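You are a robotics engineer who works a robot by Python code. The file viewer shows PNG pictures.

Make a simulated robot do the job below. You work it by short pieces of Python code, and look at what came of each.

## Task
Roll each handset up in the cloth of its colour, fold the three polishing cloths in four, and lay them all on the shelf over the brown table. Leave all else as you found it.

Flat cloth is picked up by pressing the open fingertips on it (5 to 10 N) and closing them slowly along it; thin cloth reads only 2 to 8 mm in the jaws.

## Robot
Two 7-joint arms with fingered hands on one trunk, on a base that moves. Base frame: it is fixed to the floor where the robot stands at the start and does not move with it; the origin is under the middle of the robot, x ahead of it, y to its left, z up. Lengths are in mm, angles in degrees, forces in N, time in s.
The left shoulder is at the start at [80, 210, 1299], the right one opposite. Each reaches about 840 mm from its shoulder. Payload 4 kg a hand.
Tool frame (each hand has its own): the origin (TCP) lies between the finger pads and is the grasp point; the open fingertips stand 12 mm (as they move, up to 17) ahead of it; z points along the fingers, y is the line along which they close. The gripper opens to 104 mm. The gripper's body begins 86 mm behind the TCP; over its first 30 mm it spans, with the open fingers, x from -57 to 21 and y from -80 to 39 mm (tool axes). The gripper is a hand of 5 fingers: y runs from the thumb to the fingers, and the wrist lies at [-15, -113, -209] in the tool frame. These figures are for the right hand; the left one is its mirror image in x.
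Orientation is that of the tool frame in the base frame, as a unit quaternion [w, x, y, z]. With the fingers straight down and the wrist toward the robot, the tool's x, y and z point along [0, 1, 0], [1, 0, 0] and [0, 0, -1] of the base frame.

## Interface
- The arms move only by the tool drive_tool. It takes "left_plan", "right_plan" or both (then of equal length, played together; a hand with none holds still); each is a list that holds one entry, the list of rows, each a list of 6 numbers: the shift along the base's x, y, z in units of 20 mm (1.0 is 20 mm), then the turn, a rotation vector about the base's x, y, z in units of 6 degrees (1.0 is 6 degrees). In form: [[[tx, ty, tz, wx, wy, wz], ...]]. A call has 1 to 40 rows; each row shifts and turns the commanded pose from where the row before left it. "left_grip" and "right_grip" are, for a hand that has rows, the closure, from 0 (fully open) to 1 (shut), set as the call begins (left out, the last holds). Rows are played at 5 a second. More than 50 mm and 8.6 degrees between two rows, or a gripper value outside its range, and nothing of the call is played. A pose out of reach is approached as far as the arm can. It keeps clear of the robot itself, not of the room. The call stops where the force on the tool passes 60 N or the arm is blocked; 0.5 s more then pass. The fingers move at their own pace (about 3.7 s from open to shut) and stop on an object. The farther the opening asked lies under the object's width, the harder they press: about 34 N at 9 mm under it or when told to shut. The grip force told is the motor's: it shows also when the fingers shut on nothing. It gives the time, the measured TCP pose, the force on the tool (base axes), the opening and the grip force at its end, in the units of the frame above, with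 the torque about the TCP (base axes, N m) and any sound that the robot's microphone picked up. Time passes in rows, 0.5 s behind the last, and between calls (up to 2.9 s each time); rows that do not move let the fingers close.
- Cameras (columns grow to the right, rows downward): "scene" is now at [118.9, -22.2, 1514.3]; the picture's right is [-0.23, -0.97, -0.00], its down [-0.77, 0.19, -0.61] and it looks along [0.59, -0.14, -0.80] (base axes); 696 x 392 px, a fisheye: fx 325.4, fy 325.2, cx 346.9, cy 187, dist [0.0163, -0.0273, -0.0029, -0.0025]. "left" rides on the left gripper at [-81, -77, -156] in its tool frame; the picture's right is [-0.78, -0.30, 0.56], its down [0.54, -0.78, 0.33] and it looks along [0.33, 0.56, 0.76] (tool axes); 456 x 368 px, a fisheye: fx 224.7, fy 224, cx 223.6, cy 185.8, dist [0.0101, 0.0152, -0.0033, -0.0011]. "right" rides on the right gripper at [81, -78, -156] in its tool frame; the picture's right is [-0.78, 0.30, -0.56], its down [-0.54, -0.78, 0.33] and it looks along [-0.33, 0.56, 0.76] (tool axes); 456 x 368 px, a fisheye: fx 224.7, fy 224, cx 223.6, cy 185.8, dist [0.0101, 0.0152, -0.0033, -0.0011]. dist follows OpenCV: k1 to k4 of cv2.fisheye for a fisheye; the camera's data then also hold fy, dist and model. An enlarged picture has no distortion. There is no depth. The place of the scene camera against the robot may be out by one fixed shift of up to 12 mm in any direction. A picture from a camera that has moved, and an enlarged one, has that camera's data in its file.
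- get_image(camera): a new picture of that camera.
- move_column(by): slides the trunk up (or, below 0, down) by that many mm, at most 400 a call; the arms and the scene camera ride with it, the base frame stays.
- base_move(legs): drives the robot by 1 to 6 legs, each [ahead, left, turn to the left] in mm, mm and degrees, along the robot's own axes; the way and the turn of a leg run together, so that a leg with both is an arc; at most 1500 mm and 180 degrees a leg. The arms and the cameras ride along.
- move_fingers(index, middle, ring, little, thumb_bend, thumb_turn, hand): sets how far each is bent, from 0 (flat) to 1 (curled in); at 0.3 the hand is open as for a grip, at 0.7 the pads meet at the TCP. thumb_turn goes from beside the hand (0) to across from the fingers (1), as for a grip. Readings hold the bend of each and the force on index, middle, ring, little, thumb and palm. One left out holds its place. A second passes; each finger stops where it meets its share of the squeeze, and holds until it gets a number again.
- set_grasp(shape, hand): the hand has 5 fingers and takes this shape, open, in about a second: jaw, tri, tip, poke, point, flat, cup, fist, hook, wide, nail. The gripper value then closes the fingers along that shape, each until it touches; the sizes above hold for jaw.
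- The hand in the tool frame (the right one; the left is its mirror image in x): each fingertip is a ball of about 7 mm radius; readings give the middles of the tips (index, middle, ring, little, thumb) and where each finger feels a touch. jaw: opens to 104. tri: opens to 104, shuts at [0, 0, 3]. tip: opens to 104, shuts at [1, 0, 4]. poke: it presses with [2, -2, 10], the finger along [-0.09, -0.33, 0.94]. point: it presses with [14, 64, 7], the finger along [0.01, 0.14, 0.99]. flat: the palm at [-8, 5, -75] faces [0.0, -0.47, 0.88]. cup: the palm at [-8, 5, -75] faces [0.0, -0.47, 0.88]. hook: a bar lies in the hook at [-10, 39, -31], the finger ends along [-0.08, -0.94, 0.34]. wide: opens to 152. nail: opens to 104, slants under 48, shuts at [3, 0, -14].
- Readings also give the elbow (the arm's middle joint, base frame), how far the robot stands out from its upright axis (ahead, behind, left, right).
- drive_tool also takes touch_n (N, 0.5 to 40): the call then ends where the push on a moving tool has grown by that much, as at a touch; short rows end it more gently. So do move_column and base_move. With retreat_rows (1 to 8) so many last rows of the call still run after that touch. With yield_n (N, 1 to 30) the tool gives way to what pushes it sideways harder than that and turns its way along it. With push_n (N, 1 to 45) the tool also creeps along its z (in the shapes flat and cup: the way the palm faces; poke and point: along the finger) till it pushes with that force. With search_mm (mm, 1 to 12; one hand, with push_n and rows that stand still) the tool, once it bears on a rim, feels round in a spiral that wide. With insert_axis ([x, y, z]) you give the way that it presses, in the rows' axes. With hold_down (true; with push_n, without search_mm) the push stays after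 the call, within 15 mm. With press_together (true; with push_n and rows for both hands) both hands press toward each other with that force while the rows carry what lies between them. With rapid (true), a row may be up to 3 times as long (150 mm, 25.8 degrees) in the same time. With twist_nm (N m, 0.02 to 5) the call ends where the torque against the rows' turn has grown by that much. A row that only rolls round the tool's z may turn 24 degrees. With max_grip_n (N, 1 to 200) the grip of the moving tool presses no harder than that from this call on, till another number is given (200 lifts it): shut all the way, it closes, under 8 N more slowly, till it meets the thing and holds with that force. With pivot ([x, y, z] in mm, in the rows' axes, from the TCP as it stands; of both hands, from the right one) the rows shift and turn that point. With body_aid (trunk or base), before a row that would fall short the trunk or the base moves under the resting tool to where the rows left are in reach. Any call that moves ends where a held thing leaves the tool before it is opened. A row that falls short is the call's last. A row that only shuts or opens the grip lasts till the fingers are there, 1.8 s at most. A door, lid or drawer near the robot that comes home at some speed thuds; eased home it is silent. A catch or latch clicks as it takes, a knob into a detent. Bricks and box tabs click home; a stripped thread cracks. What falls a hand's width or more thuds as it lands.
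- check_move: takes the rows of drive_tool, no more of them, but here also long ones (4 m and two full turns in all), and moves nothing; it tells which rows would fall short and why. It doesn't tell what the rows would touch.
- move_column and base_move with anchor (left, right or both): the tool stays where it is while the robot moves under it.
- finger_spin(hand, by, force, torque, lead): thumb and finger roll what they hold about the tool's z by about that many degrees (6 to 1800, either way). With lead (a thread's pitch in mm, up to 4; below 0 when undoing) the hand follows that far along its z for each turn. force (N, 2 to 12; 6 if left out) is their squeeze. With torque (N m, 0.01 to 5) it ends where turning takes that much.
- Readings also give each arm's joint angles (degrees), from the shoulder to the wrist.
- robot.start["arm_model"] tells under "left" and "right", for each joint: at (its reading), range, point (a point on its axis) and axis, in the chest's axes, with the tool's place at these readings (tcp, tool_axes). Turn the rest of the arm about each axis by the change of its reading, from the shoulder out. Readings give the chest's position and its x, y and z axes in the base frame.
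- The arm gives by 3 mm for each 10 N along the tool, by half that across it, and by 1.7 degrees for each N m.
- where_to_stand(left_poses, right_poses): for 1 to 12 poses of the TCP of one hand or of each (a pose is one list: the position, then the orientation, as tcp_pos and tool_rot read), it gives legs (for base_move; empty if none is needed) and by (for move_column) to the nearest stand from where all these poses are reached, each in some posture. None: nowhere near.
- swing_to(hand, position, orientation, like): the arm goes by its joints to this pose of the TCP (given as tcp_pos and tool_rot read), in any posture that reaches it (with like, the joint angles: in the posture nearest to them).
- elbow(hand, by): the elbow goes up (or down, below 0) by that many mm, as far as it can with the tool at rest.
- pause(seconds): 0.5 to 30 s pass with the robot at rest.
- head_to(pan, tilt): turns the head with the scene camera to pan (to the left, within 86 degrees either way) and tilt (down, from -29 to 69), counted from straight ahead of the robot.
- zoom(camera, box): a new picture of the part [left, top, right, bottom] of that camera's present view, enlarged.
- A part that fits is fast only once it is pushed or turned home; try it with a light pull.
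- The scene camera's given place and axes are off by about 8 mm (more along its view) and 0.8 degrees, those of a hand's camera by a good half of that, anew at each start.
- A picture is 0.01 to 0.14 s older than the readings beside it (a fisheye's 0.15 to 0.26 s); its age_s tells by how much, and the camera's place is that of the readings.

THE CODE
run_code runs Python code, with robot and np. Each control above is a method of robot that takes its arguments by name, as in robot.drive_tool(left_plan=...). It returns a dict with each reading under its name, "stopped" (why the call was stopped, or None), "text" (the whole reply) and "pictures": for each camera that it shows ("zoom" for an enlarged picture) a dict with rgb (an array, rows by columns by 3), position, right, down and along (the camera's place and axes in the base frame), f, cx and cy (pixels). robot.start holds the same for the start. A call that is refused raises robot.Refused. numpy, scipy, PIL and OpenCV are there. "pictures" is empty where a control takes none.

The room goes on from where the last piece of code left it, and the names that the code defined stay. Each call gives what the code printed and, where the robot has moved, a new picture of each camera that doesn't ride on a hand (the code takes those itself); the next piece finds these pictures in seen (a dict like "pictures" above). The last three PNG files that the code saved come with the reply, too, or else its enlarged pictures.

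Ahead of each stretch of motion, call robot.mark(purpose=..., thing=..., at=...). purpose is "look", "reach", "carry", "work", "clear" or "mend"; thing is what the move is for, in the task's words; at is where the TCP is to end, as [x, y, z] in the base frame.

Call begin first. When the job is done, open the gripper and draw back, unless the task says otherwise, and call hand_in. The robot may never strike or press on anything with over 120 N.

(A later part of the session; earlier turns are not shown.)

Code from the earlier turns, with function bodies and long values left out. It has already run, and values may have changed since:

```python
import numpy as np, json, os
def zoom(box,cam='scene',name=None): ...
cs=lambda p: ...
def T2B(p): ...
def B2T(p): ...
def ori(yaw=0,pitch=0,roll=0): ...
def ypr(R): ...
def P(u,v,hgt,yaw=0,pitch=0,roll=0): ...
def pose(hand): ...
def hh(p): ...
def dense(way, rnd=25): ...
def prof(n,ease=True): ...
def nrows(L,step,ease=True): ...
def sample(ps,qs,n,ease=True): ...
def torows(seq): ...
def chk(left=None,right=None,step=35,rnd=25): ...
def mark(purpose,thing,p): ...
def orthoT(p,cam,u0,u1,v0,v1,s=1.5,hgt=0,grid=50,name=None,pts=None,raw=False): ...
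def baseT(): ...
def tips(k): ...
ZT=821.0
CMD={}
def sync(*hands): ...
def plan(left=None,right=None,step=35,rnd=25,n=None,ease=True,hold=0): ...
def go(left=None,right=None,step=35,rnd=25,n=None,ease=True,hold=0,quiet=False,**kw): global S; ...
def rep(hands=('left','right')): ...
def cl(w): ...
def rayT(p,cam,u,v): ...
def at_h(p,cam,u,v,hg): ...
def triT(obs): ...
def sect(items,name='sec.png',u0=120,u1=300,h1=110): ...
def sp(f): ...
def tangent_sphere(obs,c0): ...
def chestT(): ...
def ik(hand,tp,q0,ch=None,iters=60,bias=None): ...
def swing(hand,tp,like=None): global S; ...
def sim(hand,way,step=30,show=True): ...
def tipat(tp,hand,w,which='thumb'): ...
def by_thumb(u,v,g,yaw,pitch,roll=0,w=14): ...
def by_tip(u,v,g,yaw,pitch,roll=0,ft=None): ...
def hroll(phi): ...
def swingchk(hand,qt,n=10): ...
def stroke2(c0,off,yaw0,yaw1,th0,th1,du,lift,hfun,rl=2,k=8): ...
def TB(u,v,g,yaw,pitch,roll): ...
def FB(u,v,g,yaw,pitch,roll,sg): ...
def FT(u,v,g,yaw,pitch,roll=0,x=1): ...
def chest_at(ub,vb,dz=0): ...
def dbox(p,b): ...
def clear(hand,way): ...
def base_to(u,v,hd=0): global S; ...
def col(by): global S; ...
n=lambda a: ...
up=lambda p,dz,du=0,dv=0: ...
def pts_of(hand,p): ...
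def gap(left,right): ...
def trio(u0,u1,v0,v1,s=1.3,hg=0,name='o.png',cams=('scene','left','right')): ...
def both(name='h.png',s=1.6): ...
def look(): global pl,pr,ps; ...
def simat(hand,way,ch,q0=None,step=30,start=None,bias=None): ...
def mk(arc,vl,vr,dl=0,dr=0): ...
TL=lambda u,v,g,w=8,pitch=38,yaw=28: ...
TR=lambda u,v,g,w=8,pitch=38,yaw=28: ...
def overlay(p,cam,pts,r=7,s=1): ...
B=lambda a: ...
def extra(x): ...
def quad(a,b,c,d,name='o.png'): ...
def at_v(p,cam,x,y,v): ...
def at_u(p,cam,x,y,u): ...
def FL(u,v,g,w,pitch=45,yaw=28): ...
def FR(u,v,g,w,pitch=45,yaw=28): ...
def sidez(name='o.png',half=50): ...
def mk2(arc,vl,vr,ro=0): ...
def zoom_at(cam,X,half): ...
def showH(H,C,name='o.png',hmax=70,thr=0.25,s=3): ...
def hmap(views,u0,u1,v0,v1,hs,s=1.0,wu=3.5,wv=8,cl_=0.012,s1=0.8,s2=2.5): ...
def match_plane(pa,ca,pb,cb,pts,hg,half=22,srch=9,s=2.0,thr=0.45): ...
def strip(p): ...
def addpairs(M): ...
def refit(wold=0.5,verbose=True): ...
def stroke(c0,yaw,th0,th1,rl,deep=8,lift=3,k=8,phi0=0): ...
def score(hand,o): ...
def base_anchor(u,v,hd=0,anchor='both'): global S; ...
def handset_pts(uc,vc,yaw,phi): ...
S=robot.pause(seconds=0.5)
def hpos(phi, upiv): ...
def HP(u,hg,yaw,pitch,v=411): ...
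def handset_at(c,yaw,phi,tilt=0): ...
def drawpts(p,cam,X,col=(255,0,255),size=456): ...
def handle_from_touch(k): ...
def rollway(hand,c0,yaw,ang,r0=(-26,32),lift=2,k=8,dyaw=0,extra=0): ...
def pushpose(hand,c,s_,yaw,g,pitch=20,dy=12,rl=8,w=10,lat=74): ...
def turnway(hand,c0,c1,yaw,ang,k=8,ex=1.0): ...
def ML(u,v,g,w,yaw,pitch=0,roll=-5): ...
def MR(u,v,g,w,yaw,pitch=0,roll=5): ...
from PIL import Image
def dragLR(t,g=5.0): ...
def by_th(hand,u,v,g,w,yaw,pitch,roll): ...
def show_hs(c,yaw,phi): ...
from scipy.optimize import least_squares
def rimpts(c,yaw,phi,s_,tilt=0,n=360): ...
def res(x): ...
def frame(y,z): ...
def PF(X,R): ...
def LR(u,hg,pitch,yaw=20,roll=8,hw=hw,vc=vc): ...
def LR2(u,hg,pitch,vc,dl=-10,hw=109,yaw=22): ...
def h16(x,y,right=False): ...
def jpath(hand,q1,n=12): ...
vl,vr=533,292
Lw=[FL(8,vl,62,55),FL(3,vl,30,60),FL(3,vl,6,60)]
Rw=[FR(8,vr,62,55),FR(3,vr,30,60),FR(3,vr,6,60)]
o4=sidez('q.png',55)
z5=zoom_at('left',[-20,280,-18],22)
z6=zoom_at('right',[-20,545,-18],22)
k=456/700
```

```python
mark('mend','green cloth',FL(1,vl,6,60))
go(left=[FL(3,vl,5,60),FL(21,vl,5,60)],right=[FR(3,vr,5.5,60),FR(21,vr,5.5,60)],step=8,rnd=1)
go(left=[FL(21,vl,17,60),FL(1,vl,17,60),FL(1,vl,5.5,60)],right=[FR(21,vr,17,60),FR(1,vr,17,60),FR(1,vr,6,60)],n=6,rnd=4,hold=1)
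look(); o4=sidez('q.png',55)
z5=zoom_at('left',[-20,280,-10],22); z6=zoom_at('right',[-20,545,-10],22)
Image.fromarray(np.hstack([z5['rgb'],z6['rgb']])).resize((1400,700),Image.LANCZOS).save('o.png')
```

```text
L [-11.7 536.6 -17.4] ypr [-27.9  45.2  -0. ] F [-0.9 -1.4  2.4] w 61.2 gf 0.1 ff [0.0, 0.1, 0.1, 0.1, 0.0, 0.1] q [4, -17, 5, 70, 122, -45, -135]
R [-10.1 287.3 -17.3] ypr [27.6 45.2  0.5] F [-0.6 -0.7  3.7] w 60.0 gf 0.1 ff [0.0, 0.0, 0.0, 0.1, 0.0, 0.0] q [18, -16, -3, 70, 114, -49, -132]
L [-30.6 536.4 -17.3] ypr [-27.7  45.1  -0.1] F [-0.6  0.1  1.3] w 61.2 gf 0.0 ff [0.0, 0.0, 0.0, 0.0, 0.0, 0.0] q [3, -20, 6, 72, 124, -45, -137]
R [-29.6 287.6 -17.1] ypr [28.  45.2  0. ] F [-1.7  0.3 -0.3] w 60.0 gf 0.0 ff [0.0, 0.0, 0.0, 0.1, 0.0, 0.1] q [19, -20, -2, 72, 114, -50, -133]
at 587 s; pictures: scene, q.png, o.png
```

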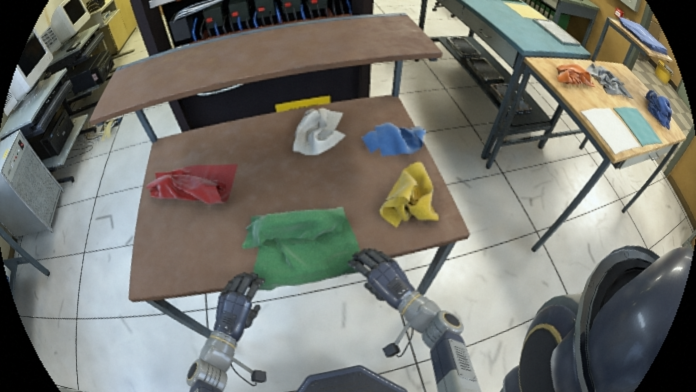

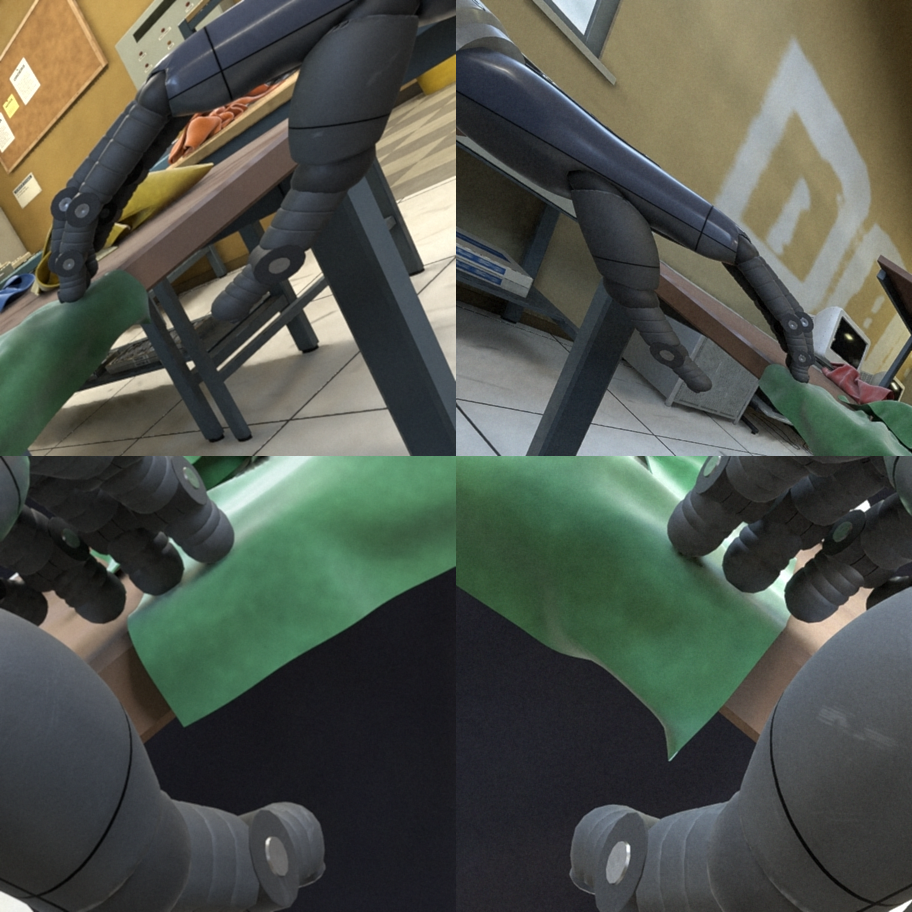

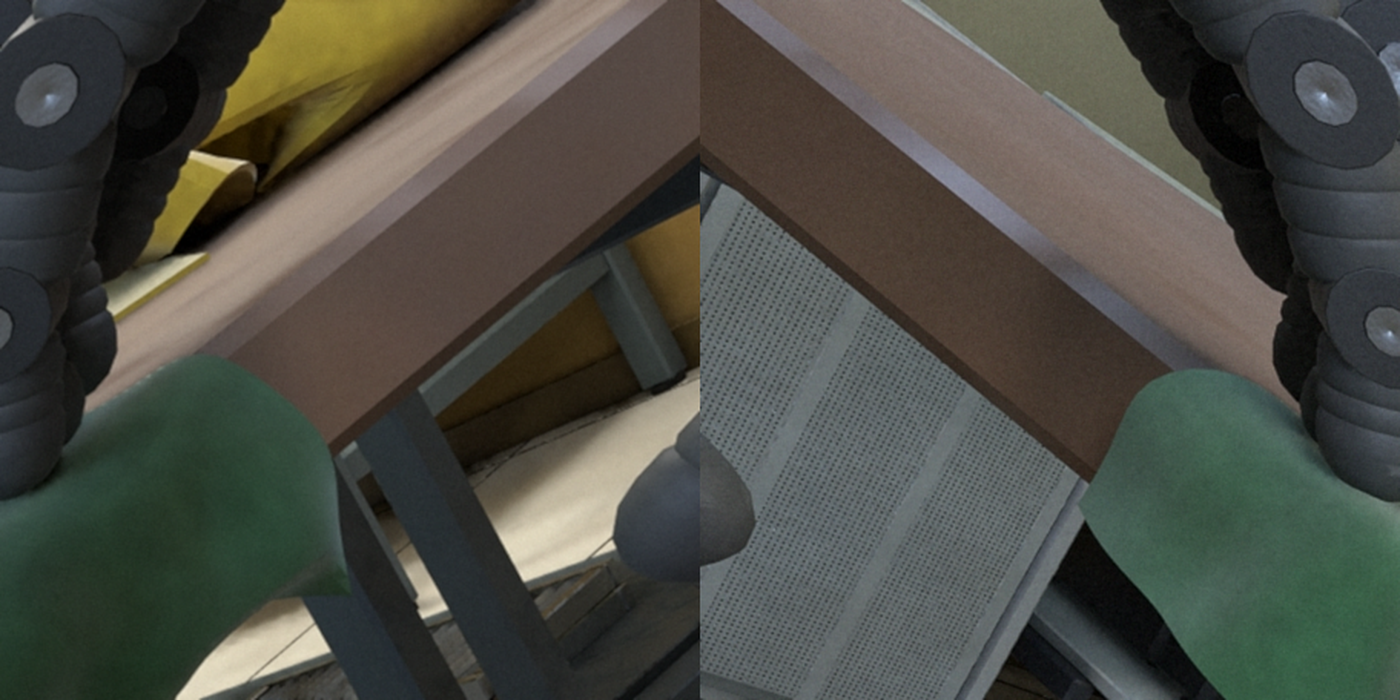

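```python
go(left=[FL(1,vl,4.5,60),FL(20,vl,4.5,60)],right=[FR(1,vr,5,60),FR(20,vr,5,60)],step=8,rnd=1)
look(); o4=sidez('q.png',55)
z5=zoom_at('left',[-20,280,-10],22); z6=zoom_at('right',[-20,545,-10],22)
Image.fromarray(np.hstack([z5['rgb'],z6['rgb']])).resize((1400,700),Image.LANCZOS).save('o.png')
```

```text
L [-12.5 536.6 -17.6] ypr [-27.9  45.2  -0. ] F [ 0.3 -1.1  1.9] w 61.2 gf 0.2 ff [0.0, 0.0, 0.0, 0.0, 0.1, 0.0] q [3, -17, 6, 70, 123, -45, -136]
R [-11.2 287.6 -17.6] ypr [28.  45.3  0.1] F [-1.1  0.9  4.7] w 60.0 gf 0.1 ff [0.1, 0.2, 0.1, 0.0, 0.1, 0.0] q [19, -17, -3, 70, 114, -49, -133]
at 588 s; pictures: scene, q.png, o.png
```

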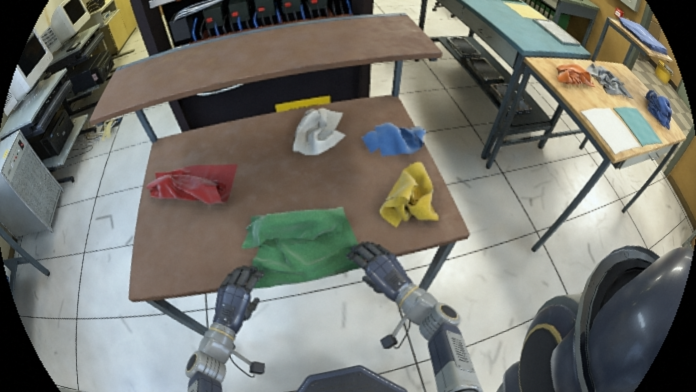

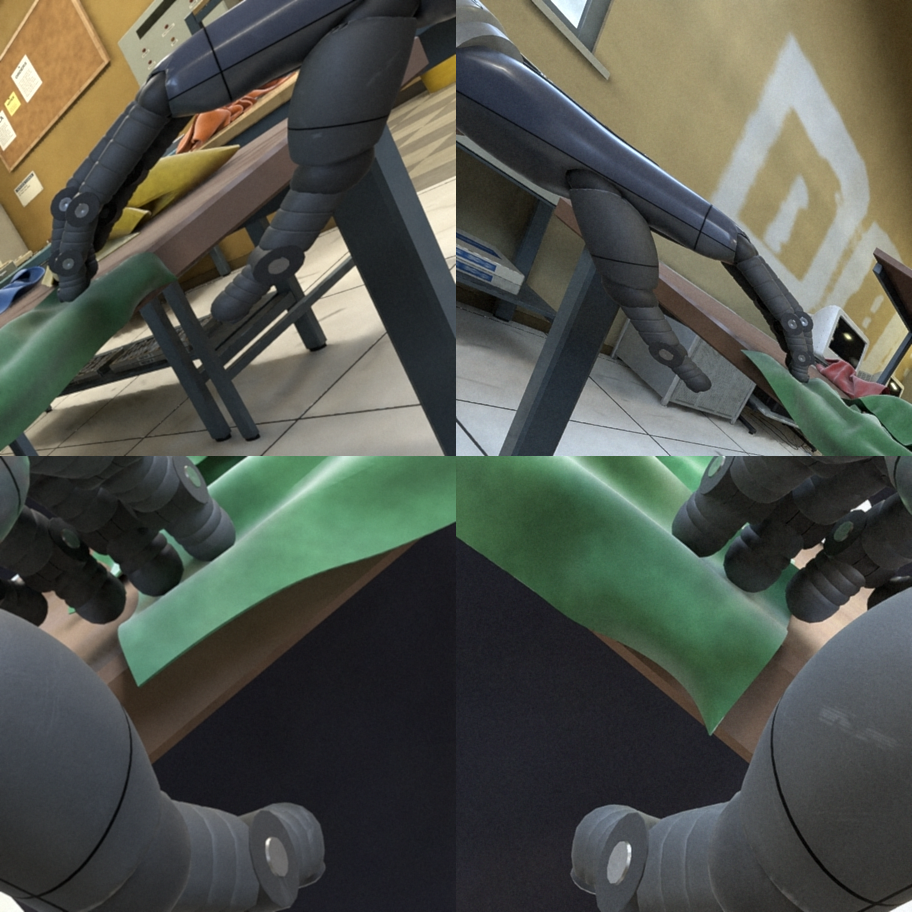

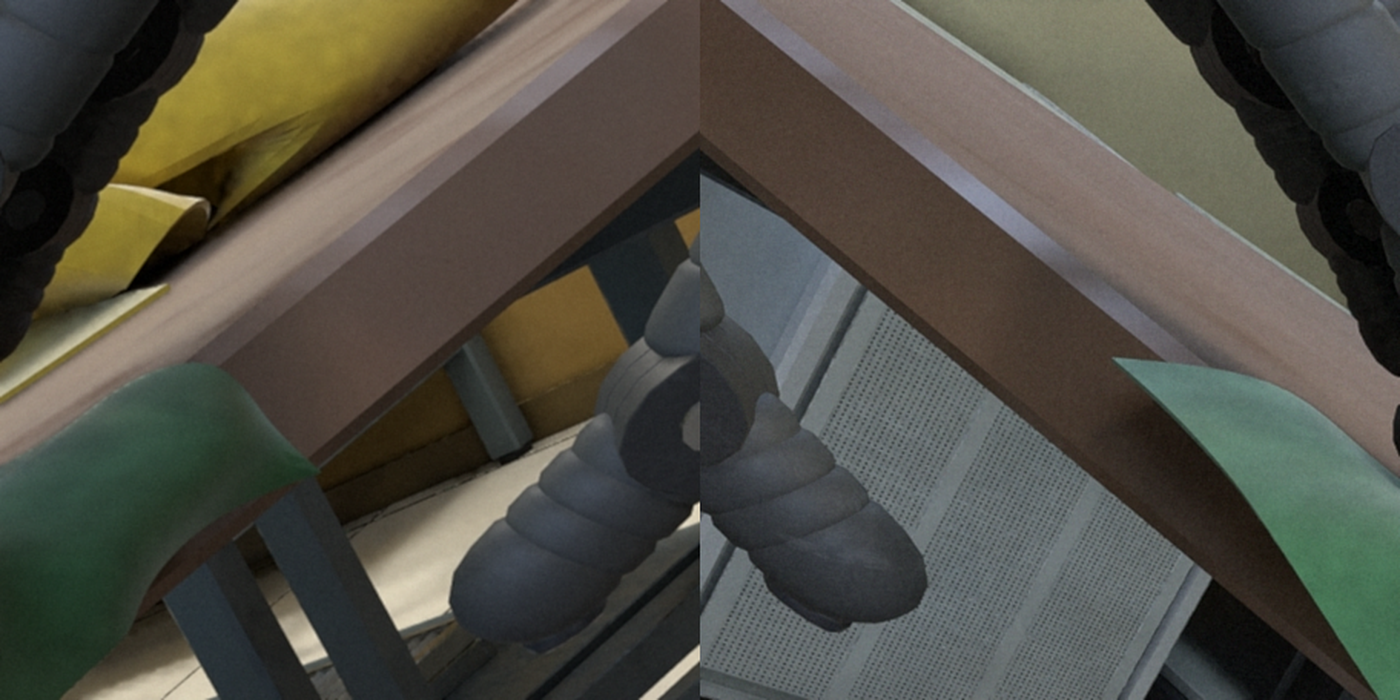

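```python
print(triT([(z5,'left',319*k,470*k),(o4[3],'right',256,279)]))
print(triT([(z5,'left',200*k,528*k),(o4[3],'right',215,217)]))
print(triT([(z6,'right',415*k,358*k),(o4[2],'left',139,229)]))
print(triT([(z6,'right',540*k,495*k),(o4[2],'left',230,153)]))
print(np.round([tips('left')[0],tips('left')[1],tips('left')[4],tips('right')[0],tips('right')[1],tips('right')[4]],1))
```

```text
(array([-13.6, 274.9, -22.9]), array([0.7, 0.7]))
(array([ -8.1, 289.8, -19.9]), array([0.7, 0.7]))
(array([-14.7, 553.9,  -6.4]), array([0.2, 0.2]))
(array([-11.1, 528. ,  -9.1]), array([1.9, 1.9]))
[[ 10.9 517.3   6.5]
 [ 18.3 533.5   7. ]
 [-35.2 547.9 -46.7]
 [ 11.7 305.5   6.2]
 [ 20.5 291.6   7.2]
 [-32.9 276.2 -46.5]]
at 588 s; pictures: none, as the robot has not moved
```

```python
def edgepose(hand,uf,vf,hf,ut,ht,yaw):
    sg=-1 if hand=='left' else 1
    ft=lambda w:np.array([-11*sg,w/2+7.3,4]); th=lambda w:np.array([0,-w/2-7.8,2.5])
    def f(x):
        d=ori(sg*yaw,x[0],0).apply(ft(x[1])-th(x[1])); return [d[0]-(uf-ut),d[2]-(hf-ht)]
    x=least_squares(f,[30,30]).x; R=ori(sg*yaw,x[0],0); p=np.array([uf,vf,ZT+hf])-R.apply(ft(x[1]))
    return (p,R),x[1],x[0],hh(p+R.apply(th(x[1])))
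go(left=[FL(25,vl,4.5,60)],right=[FR(36,vr,5,60)],n=3)
El=[edgepose('left',25,vl,5,-23,-32,20),edgepose('left',25,vl,5,-18.5,-15,14)]
Er=[edgepose('right',36,vr,5.3,-22,-32,20),edgepose('right',36,vr,5.3,-18.5,-15,14)]
for x in El+Er: print(np.round(x[1:3],1),x[3])
Lw=[x[0] for x in El]; Rw=[x[0] for x in Er]
print(score('left',sim('left',Lw)),score('right',sim('right',Rw))); gap(Lw,Rw)
look(); o4=sidez('q.png',55)
```

```text
L [ -7.6 536.5 -17.1] ypr [-27.9  45.2  -0. ] F [-1.4  0.   3.4] w 60.4 gf 0.1 ff [0.0, 0.0, 0.1, 0.0, 0.0, 0.0] q [3, -16, 6, 70, 123, -44, -136]
R [  4.9 287.  -17.5] ypr [28.  45.3  0.1] F [-2.6 -0.7  2.2] w 60.4 gf 0.0 ff [0.1, 0.1, 0.0, 0.0, 0.1, 0.0] q [19, -14, -4, 68, 114, -48, -132]
[44.8 39.6] [-23.  538.8 -32. ]
[31.5 27.3] [-18.5 532.5 -15. ]
[53.6 34.1] [-22.  282.6 -32. ]
[42.  22.3] [-18.5 289.7 -15. ]
end [ -49.  -22.   22.   89.  123.   12. -109.    0.] min [ -49.  -22.   -3.   69.  115.  -44. -136.    0.] max [   4.  -15.   22.   89.  126.   12. -106.    0.] elbow [-443.   717.9  222.8]
end [ 24. -19. -22.  91.  34. -19. -48.   0.] min [   6.  -19.  -22.   68.   34.  -47. -132.    0.] max [ 24. -14.  -4.  91. 114. -14. -48.   0.] elbow [-461.6  244.4  216.9]
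(36, 29, 0) (40, 33, 0)
hand gap min 94 at 30 end 94
at 590 s; pictures: scene, q.png
```

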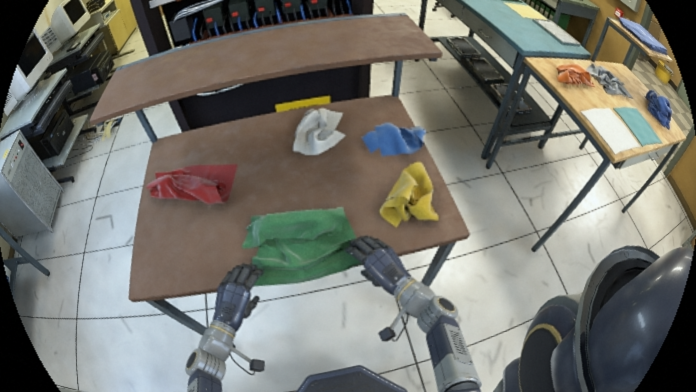

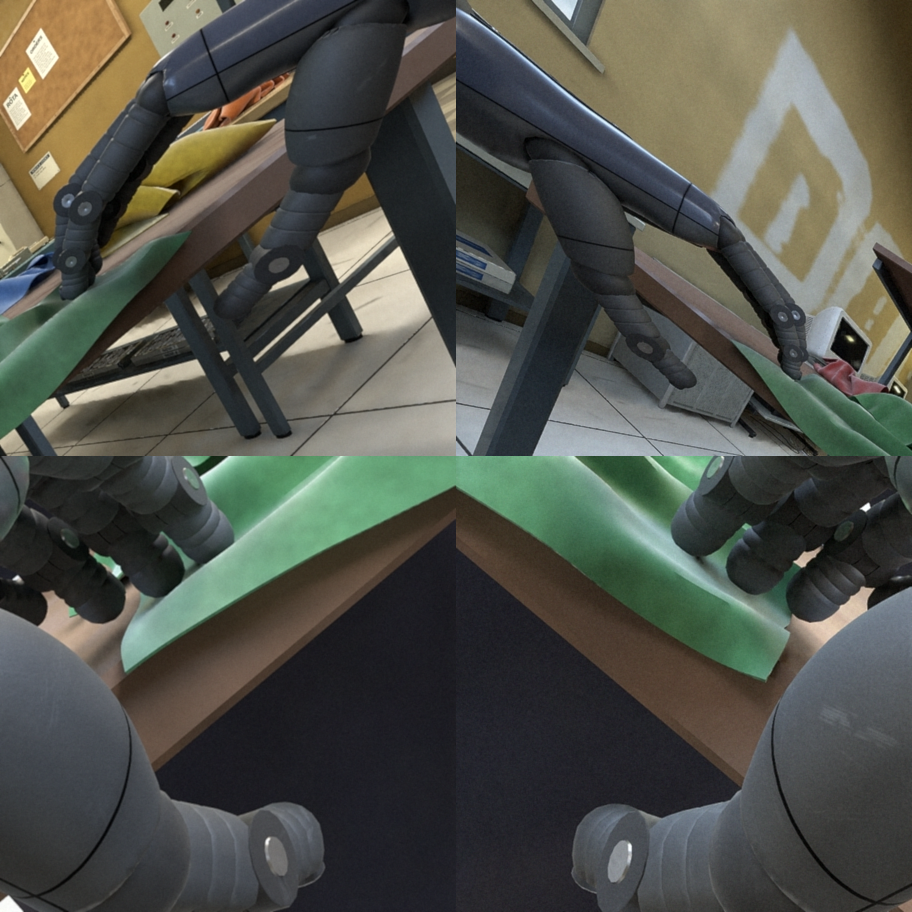

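```python
for yl,yr in ((24,19),(26,22)):
    El=[edgepose('left',25,vl,5,-23,-32,27),edgepose('left',25,vl,5,-18.5,-15,yl)]
    Er=[edgepose('right',36,vr,5.3,-22,-32,24),edgepose('right',36,vr,5.3,-18.5,-15,yr)]
    for x in El+Er: print(np.round(x[1:3],1),x[3])
    Lw=[x[0] for x in El]; Rw=[x[0] for x in Er]
    print(score('left',sim('left',Lw)),score('right',sim('right',Rw)))
```

```text
[45.7 38.9] [-23.  545.1 -32. ]
[32.  26.9] [-18.5 540.3 -15. ]
[54.3 33.7] [-22.  278.2 -32. ]
[42.4 22.1] [-18.5 284.9 -15. ]
end [-16. -18.  11.  88.  70. -19. -74.   0.] min [ -16.  -19.    6.   69.   70.  -44. -135.    0.] max [  3. -15.  11.  88. 122. -19. -74.   0.] elbow [-461.2  651.4  214.7]
end [ 13. -17. -12.  91.  43. -23. -55.   0.] min [   7.  -18.  -12.   68.   43.  -47. -132.    0.] max [ 19. -14.  -4.  91. 114. -22. -55.   0.] elbow [-456.9  223.2  212.8]
(37, 24, 0) (40, 23, 0)
[45.7 38.9] [-23.  545.1 -32. ]
[32.3 26.7] [-18.5 542.  -15. ]
[54.3 33.7] [-22.  278.2 -32. ]
[42.9 22. ] [-18.5 281.8 -15. ]
end [-17. -18.  12.  88.  71. -22. -76.   0.] min [ -17.  -18.    6.   69.   71.  -44. -135.    0.] max [  3. -15.  12.  88. 122. -22. -76.   0.] elbow [-458.7  650.4  213.6]
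end [  9. -16.  -8.  90.  48. -26. -60.   0.] min [   7.  -18.   -8.   68.   48.  -47. -132.    0.] max [ 19. -14.  -4.  90. 114. -24. -60.   0.] elbow [-453.   217.3  211. ]
(37, 23, 0) (40, 22, 0)
at 590 s; pictures: none, as the robot has not moved
```

```python
El=[edgepose('left',25,vl,4.3,-24,-32,27),edgepose('left',25,vl,4.3,-18.5,-14,24)]
Er=[edgepose('right',36,vr,4.6,-23,-32,24),edgepose('right',36,vr,4.6,-18.5,-14,19)]
mark('reach','green cloth',El[-1][0])
go(left=[x[0] for x in El],right=[x[0] for x in Er],n=6,ease=False,left_grip=1-El[-1][1]/104,right_grip=1-Er[-1][1]/104)
look(); o4=sidez('q.png',45)
print(np.round([tips('left')[0],tips('left')[1],tips('left')[4],tips('right')[0],tips('right')[1],tips('right')[4]],1))
```

```text
L [ -0.7 531.7   0.5] ypr [-23.9  25.2   0.1] F [-0.9 -0.2  2.2] w 29.6 gf 0.1 ff [0.0, 0.0, 0.0, 0.1, 0.0, 0.0] q [-18, -19, 11, 90, 60, -19, -63]
R [  6.3 292.9   0.7] ypr [18.7 21.1  0.1] F [ 0.9 -0.6  4.8] w 42.2 gf 0.0 ff [0.0, 0.0, 0.0, 0.0, 0.1, 0.0] q [14, -17, -13, 92, 39, -25, -50]
[[ 18.  517.3   7. ]
 [ 25.7 532.1   7.2]
 [-14.7 538.  -10.4]
 [ 30.5 305.9   7.1]
 [ 36.4 291.6   8.2]
 [-16.4 285.9 -11. ]]
at 592 s; pictures: scene, q.png
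```

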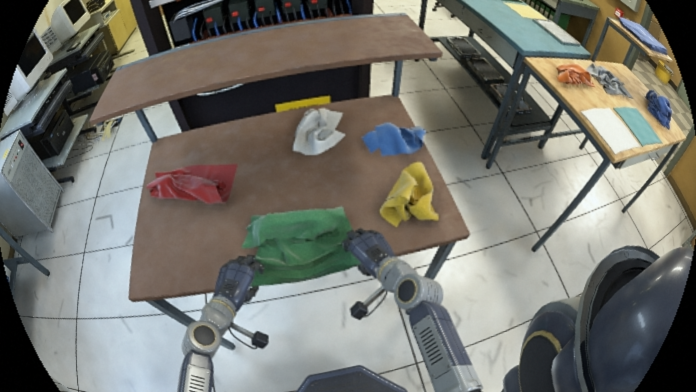

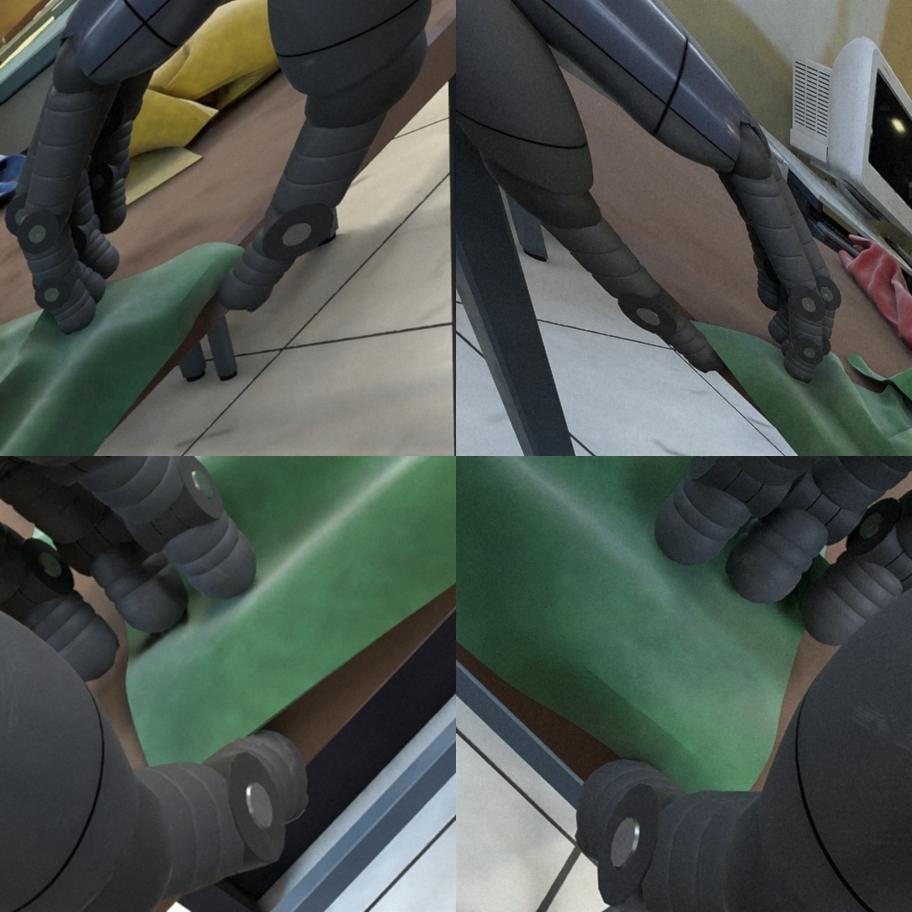

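```python
def feedpose(hand,w,vf,hf,ut,ht,yaw):
    sg=-1 if hand=='left' else 1
    ft=np.array([-11*sg,w/2+7.3,4]); th=np.array([0,-w/2-7.8,2.5])
    p_=least_squares(lambda x:[ori(sg*yaw,x[0],0).apply(ft-th)[2]-(hf-ht)],[30]).x[0]; R=ori(sg*yaw,p_,0)
    d=R.apply(ft-th); return (np.array([ut+d[0],vf,ZT+hf])-R.apply(ft),R),p_,ut+d[0]
def feedrows(hand,w0,vf,yaw,n=10):
    out=[]
    for i in range(1,n+1):
        w=w0-5.6*i
        if w>=5:
            s_=np.clip((w-5)/25,0,1); p,pt,uf=feedpose(hand,w,vf,4.6+1.5*(1-s_),-17.5-1.5*(1-s_),-15*s_-7*(1-s_),yaw)
        else:
            p=by_thumb(-21,vf+(4 if hand=='left' else -3),2,(-yaw if hand=='left' else yaw),42,0,0); pt=42; uf=0
        out.append(p); print(hand,round(w),round(pt),round(uf),hh(p[0]).round())
    return out
def playrows(left=None,right=None,**kw):
    global S
    a={}
    for k_,w in (('left',left),('right',right)):
        if w is not None: a[k_+'_plan']=[torows([CMD[k_]]+list(w))]
    S=robot.drive_tool(**a,**kw)
    for k_,w in (('left',left),('right',right)):
        if w is not None: CMD[k_]=w[-1] if not S['stopped'] else pose(k_)
    rep([k_ for k_,w in (('left',left),('right',right)) if w is not None])
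Lr=feedrows('left',30,vl,24); Rr=feedrows('right',42,vr,20)
print(np.abs(np.array(torows([CMD['left']]+Lr))).max(0),np.abs(np.array(torows([CMD['right']]+Rr))).max(0))
```

```text
left 24 29 19 [ -3. 531.  -1.]
left 19 32 13 [ -6. 530.  -0.]
left 13 36 8 [ -9. 528.   1.]
left 8 41 2 [-12. 527.   2.]
left 2 42 0 [-18. 536.  10.]
left -4 42 0 [-18. 536.  10.]
left -9 42 0 [-18. 536.  10.]
left -15 42 0 [-18. 536.  10.]
left -20 42 0 [-18. 536.  10.]
left -26 42 0 [-18. 536.  10.]
right 36 24 31 [  4. 294.  -2.]
right 31 27 25 [  1. 295.  -2.]
right 25 29 20 [ -2. 296.  -1.]
right 20 32 14 [ -5. 297.  -0.]
right 14 35 9 [ -8. 298.   1.]
right 8 40 3 [-12. 298.   2.]
right 3 42 0 [-18. 290.  10.]
right -3 42 0 [-18. 290.  10.]
right -8 42 0 [-18. 290.  10.]
right -14 42 0 [-18. 290.  10.]
[0.4 0.3 0.4 0.8 0.4 0. ] [0.4 0.3 0.4 0.8 0.2 0.2]
at 592 s; pictures: none, as the robot has not moved
```

```python
Lf=by_thumb(-20,531,2,-24,42,0,0); Rf=by_thumb(-20,294,2,20,42,0,0)
Lr=Lr[:4]+[Lf]*6; Rr=Rr[:6]+[Rf]*4
playrows(left=Lr,right=Rr,left_grip=1,right_grip=1,max_grip_n=14)
look(); o4=sidez('q.png',45)
```

```text
L [-17.9 528.9   9.3] ypr [-24.1  41.6   0.3] F [-0.2 -2.2 -1.4] w 0.0 gf 13.5 ff [0.0, 0.0, 0.1, 0.1, 0.0, 0.0] q [0, -23, 2, 82, 123, -31, -132]
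R [-16.8 294.7   9.5] ypr [19.8 42.2  0.2] F [ 0.4 -1.   0.5] w 2.3 gf 13.9 ff [0.0, 0.0, 0.1, 0.1, 0.0, 0.1] q [13, -24, -6, 82, 122, -32, -135]
at 594 s; pictures: scene, q.png
```

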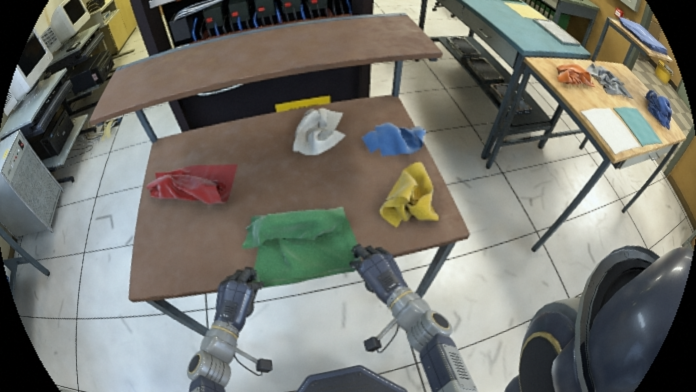

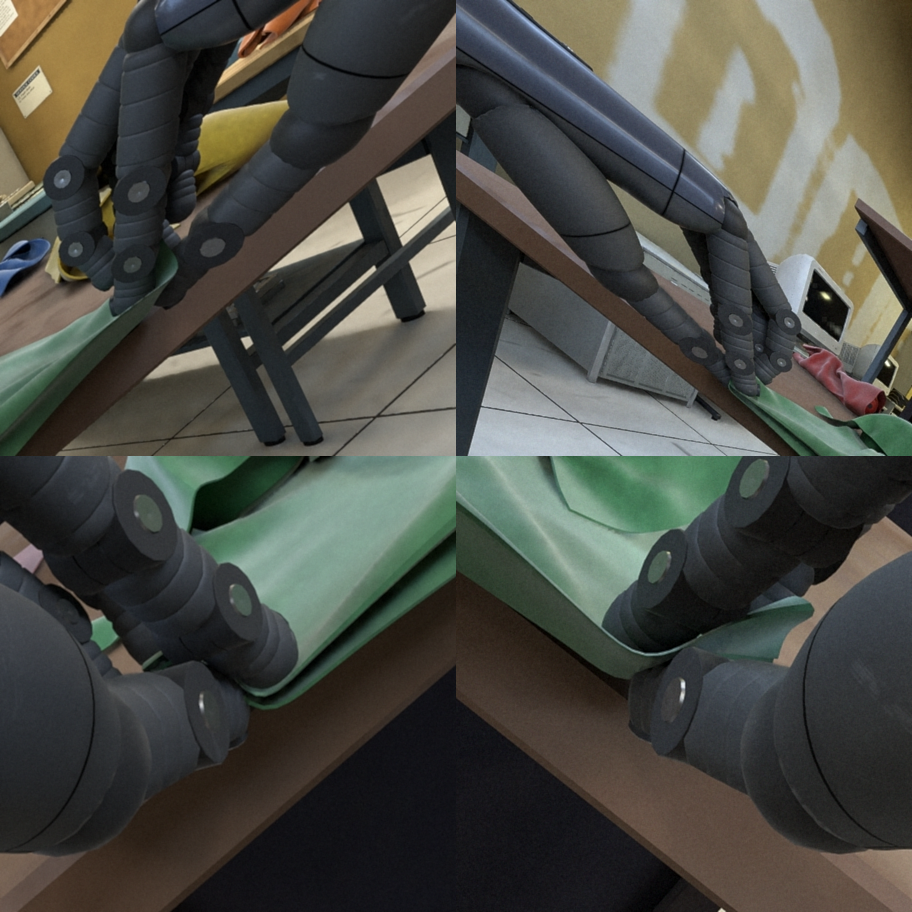

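```python
arc=[(-3,45,36,25),(42,95,22,23),(98,114,7,19)]
Lw,Rw=mk2(arc,533,298)
arc2=[(145,100,-6,15),(175,68,-15,12),(178,40,-20,12)]
Lw2,Rw2=mk2(arc2,535,300)
print(score('left',sim('left',Lw+Lw2)),score('right',sim('right',Rw+Rw2))); gap(Lw+Lw2,Rw+Rw2)
mark('work','green cloth',Lw2[-1])
go(left=Lw,right=Rw,step=16)
look(); both(); e=zoom([225,165,375,300],'scene'); Image.fromarray(e['rgb']).save('e.png')
```

```text
end [-11.  46.  10.  41.  -5. -70.  -8.   0.] min [ -25.  -23.    2.   41.   -5.  -74. -132.    0.] max [ -0.  46.  17. 103. 124. -17.  -8.   0.] elbow [-152.9  579.9  272.6]
end [ -8.  46.  -2.  40.   2. -70.  -3.   0.] min [ -12.  -24.   -6.   40.    2.  -74. -134.    0.] max [ 13.  46.   9. 103. 122. -21.  -3.   0.] elbow [-150.1  230.7  272.7]
(39, 41, 0) (38, 37, 0)
hand gap min 37 at 30 end 37
L [ 97.7 531.5 114.5] ypr [-18.6   6.7  -0.1] F [-0.3 -5.2  0.1] w 0.0 gf 14.1 ff [0.1, 0.0, 0.0, 0.0, 0.0, 0.0] q [-17, 12, 13, 96, 9, -66, -16]
R [ 98.4 297.9 114.6] ypr [18.5  7.1  0.2] F [0.3 4.1 1.7] w 1.9 gf 14.1 ff [0.0, 0.0, 0.0, 0.0, 0.1, 0.0] q [-5, 12, -2, 96, 10, -65, -12]
at 598 s; pictures: scene, h.png, e.png
```

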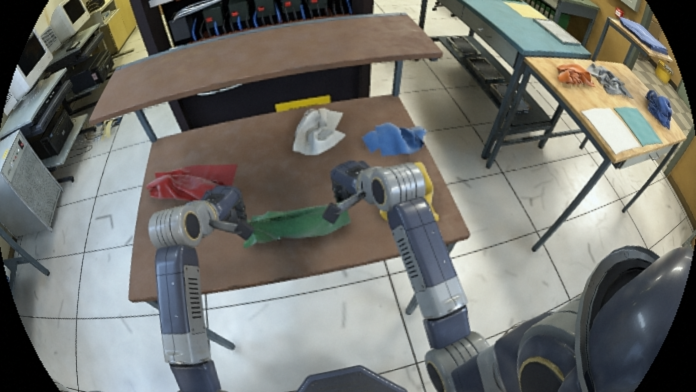

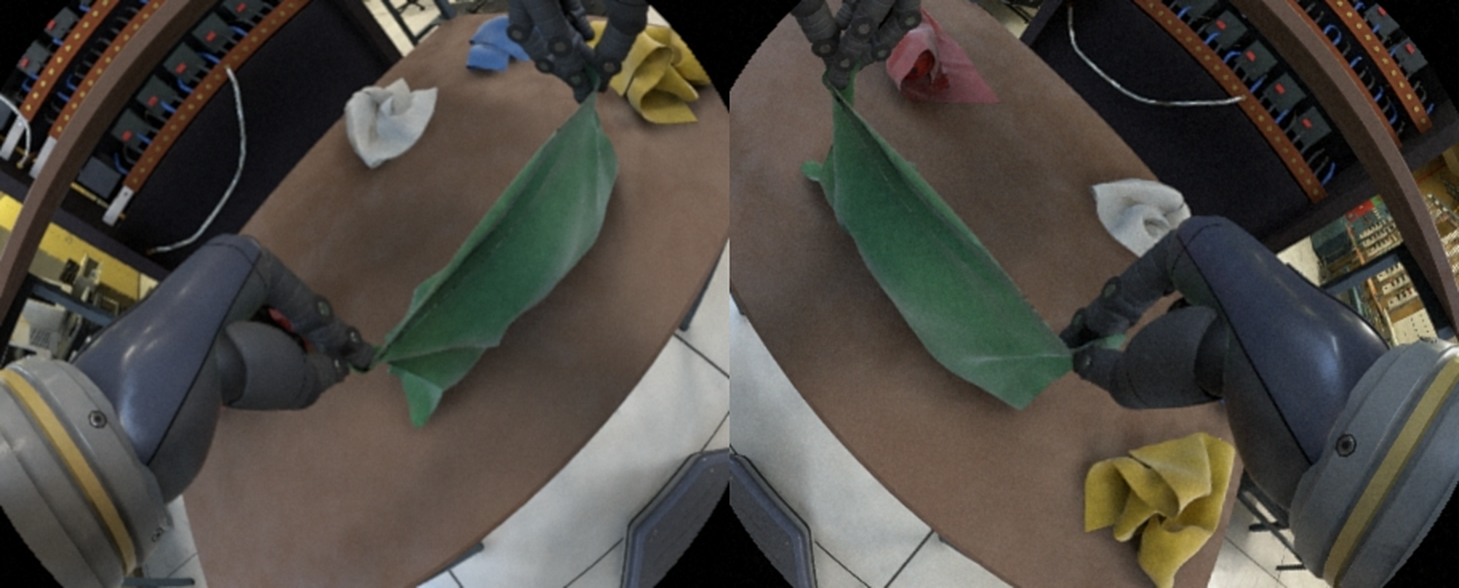

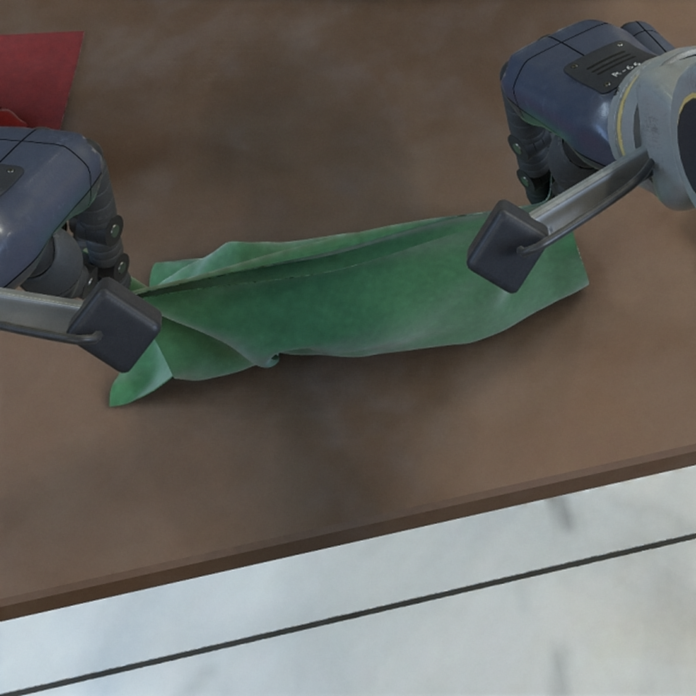

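```python
arc2=[(142,102,-5,18),(170,72,-14,16)]
Lw2,Rw2=mk2(arc2,532,301)
gap(Lw2,Rw2)
go(left=Lw2,right=Rw2,step=12)
look(); both(); trio(60,240,250,590,s=1.5,hg=25)
```

```text
hand gap min 48 at 30 end 48
L [169.7 531.5  72.5] ypr [-15.5 -14.1   0. ] F [-0.1 -4.  -1.1] w 0.0 gf 13.7 ff [0.0, 0.1, 0.1, 0.0, 0.1, 0.1] q [-13, 39, 11, 59, -2, -74, -12]
R [171.5 300.1  72.6] ypr [ 15.7 -14.    0. ] F [-1.7  5.3  2.3] w 1.9 gf 13.5 ff [0.1, 0.0, 0.0, 0.1, 0.1, 0.0] q [-7, 39, -3, 58, 4, -74, -7]
at 600 s; pictures: scene, h.png, o.png
```

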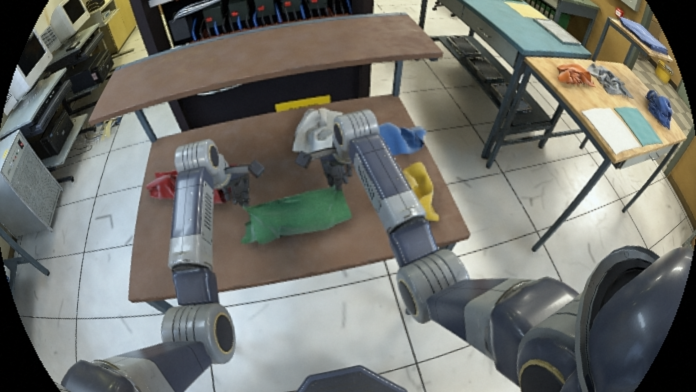

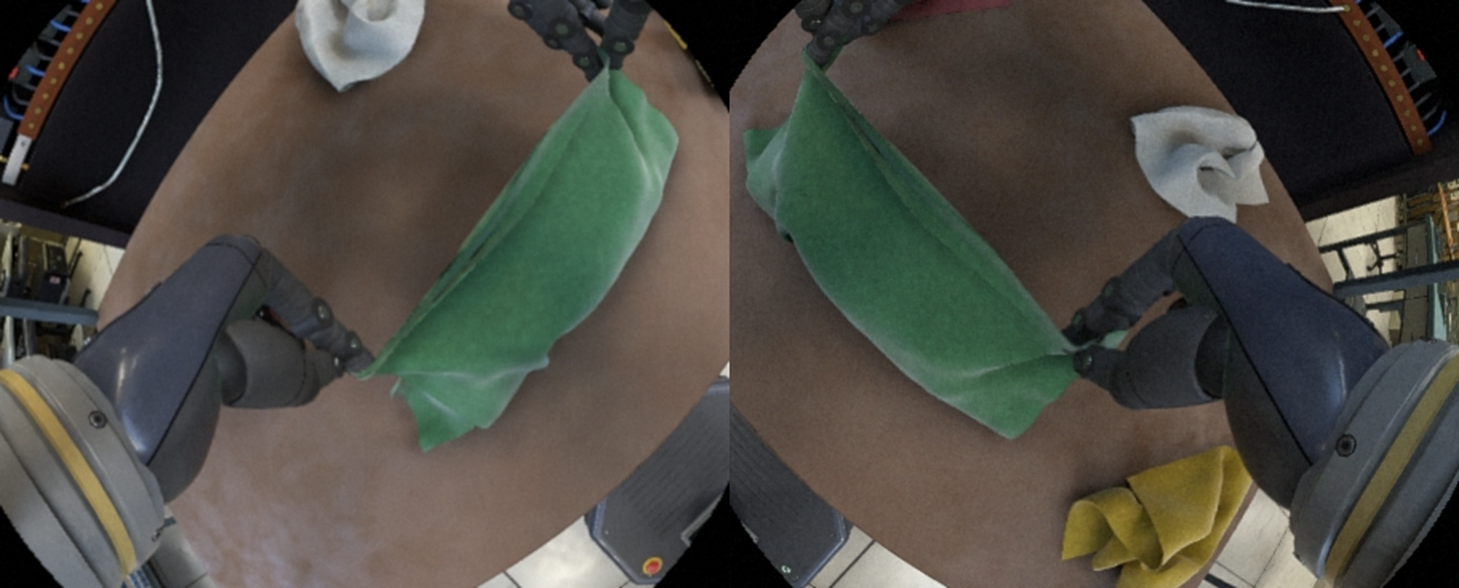

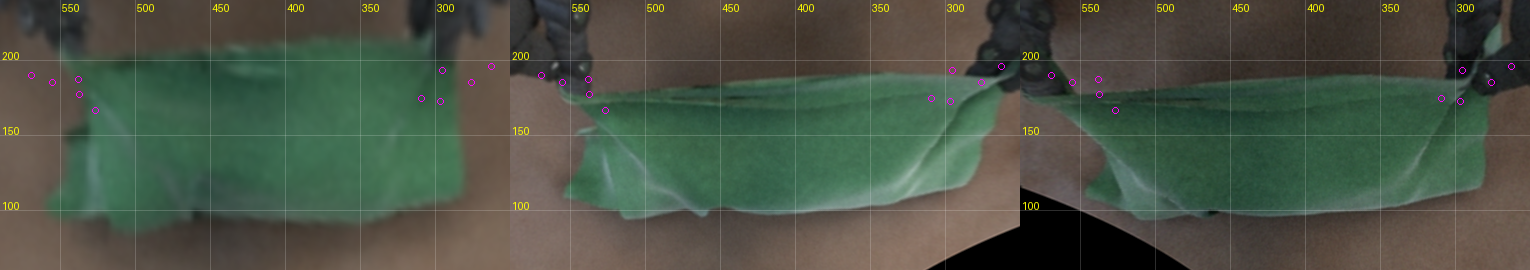

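```python
Lw2,Rw2=mk2([(177,55,-18,15),(176,40,-20,15)],528,303)
go(left=Lw2,right=Rw2,step=9)
Lw3,Rw3=mk2([(192,40,-20,15)],530,301)
mark('clear','green cloth',P(205,545,110))
go(left=Lw3,right=Rw3,n=3,ease=False,left_grip=1-24/104,right_grip=1-24/104,quiet=True)
Lw4=[P(212,536,52,-15,-17,0),P(205,560,125,-18,-3,0)]; Rw4=[P(212,295,52,15,-17,0),P(205,275,125,18,-3,0)]
print(score('left',sim('left',Lw4)))
go(left=Lw4,right=Rw4,step=22)
look(); both(); e=zoom([230,175,365,275],'scene'); Image.fromarray(e['rgb']).save('e.png')
```

```text
L [175.6 527.4  39.5] ypr [-15.1 -20.   -0.2] F [ 0.1 -0.6 -0.2] w 0.0 gf 14.5 ff [0.0, 0.0, 0.0, 0.0, 0.0, 0.1] q [-12, 45, 10, 44, -4, -71, -10]
R [176.7 302.6  39.7] ypr [ 14.8 -19.9   0.1] F [-1.7  3.2  3.7] w 1.9 gf 14.1 ff [0.0, 0.0, 0.0, 0.1, 0.0, 0.1] q [-8, 45, -3, 43, 4, -71, -5]
end [ -9.  40.  13.  65.   3. -72. -21.   0.] min [-11.  40.  10.  35.  -5. -72. -21.   0.] max [ -9.  51.  13.  65.   3. -67. -11.   0.] elbow [-174.3  589.7  250.3]
(33, 12, 0)
L [204.3 559.5 124.3] ypr [-18.   -3.1  -0. ] F [ 0.8 -0.5 -0.6] w 23.9 gf 0.1 ff [0.0, 0.1, 0.0, 0.0, 0.0, 0.0] q [-9, 39, 12, 65, 4, -72, -21]
R [205.6 273.4 124.4] ypr [17.8 -3.  -0.1] F [ 0.  -0.3 -1.4] w 25.8 gf 0.0 ff [0.0, 0.0, 0.0, 0.0, 0.0, 0.1] q [-2, 39, -1, 65, 9, -71, -15]
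at 606 s; pictures: scene, h.png, e.png
```

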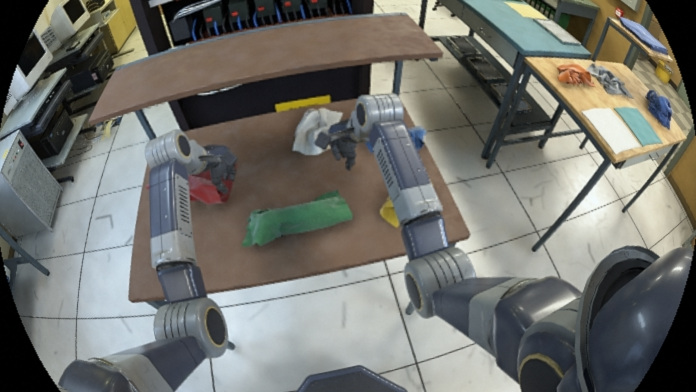

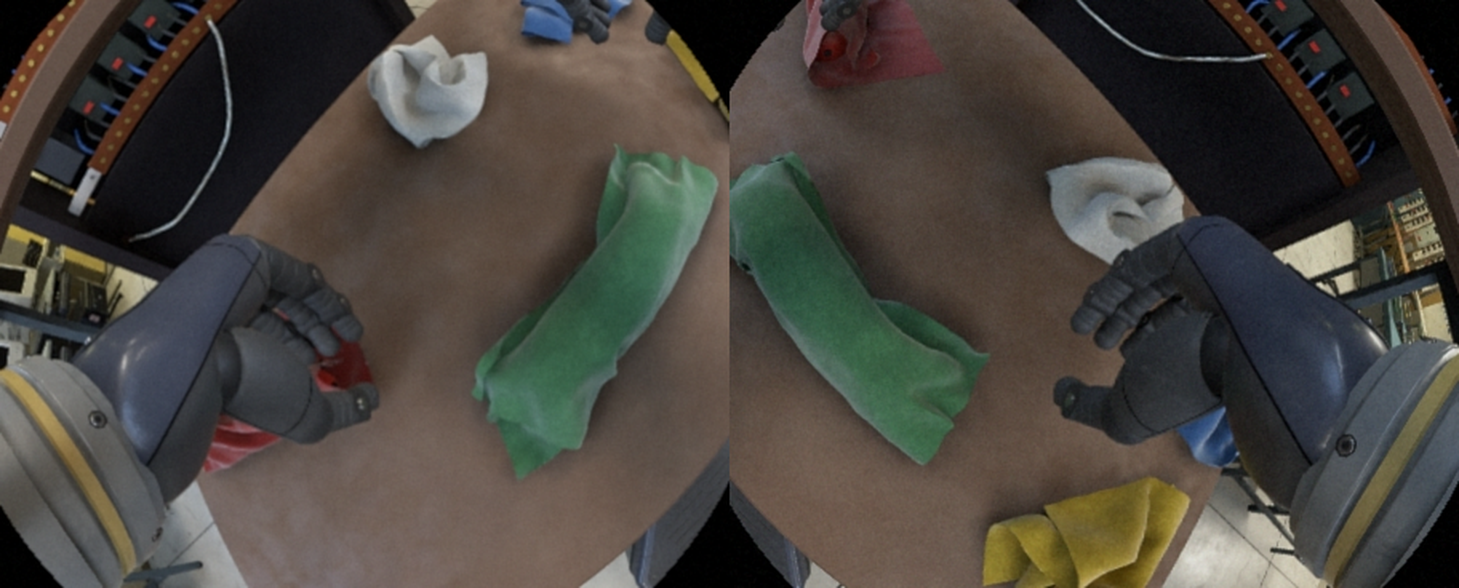

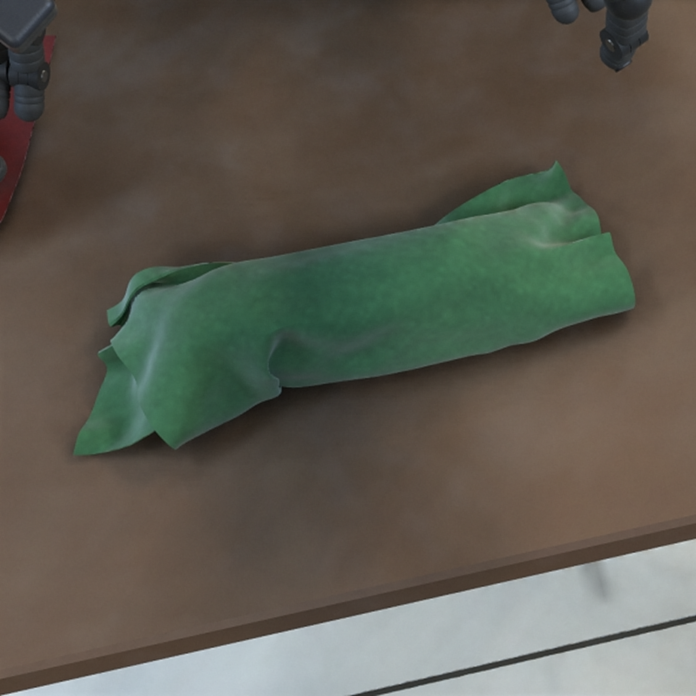

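```python
mark('mend','red cloth',P(335,865,124))
clear('left',[up(CMD['left'],0,130,305)]); clear('right',[up(CMD['right'],0,130,305)])
base_to(-305,715,0); rep()
S=robot.head_to(pan=0,tilt=53); sync()
look(); both(); trio(180,460,520,910,s=1.3)
```

```text
left clear (shelf, table): {'wrist': (40, 285), 'cam': (69, 261), 'neck': (19, 240), 'back': (22, 174), 'fing': (88, 136)}
right clear (shelf, table): {'wrist': (40, 285), 'cam': (69, 261), 'neck': (19, 240), 'back': (53, 174), 'fing': (119, 136)}
base None [-308.9  711.3    0.1] None
L [326.7 862.7 124.6] ypr [-17.8  -3.1   0. ] F [ 0.3  0.4 -0.6] w 23.9 gf 0.1 ff [0.1, 0.1, 0.0, 0.0, 0.0, 0.0] q [-9, 40, 12, 65, 4, -72, -21]
R [328.3 577.2 125.1] ypr [18.  -3.1 -0.1] F [-0.3 -1.2  3.8] w 25.8 gf 0.1 ff [0.1, 0.0, 0.0, 0.0, 0.0, 0.1] q [-3, 39, -1, 65, 9, -71, -14]
at 609 s; pictures: scene, h.png, o.png
```

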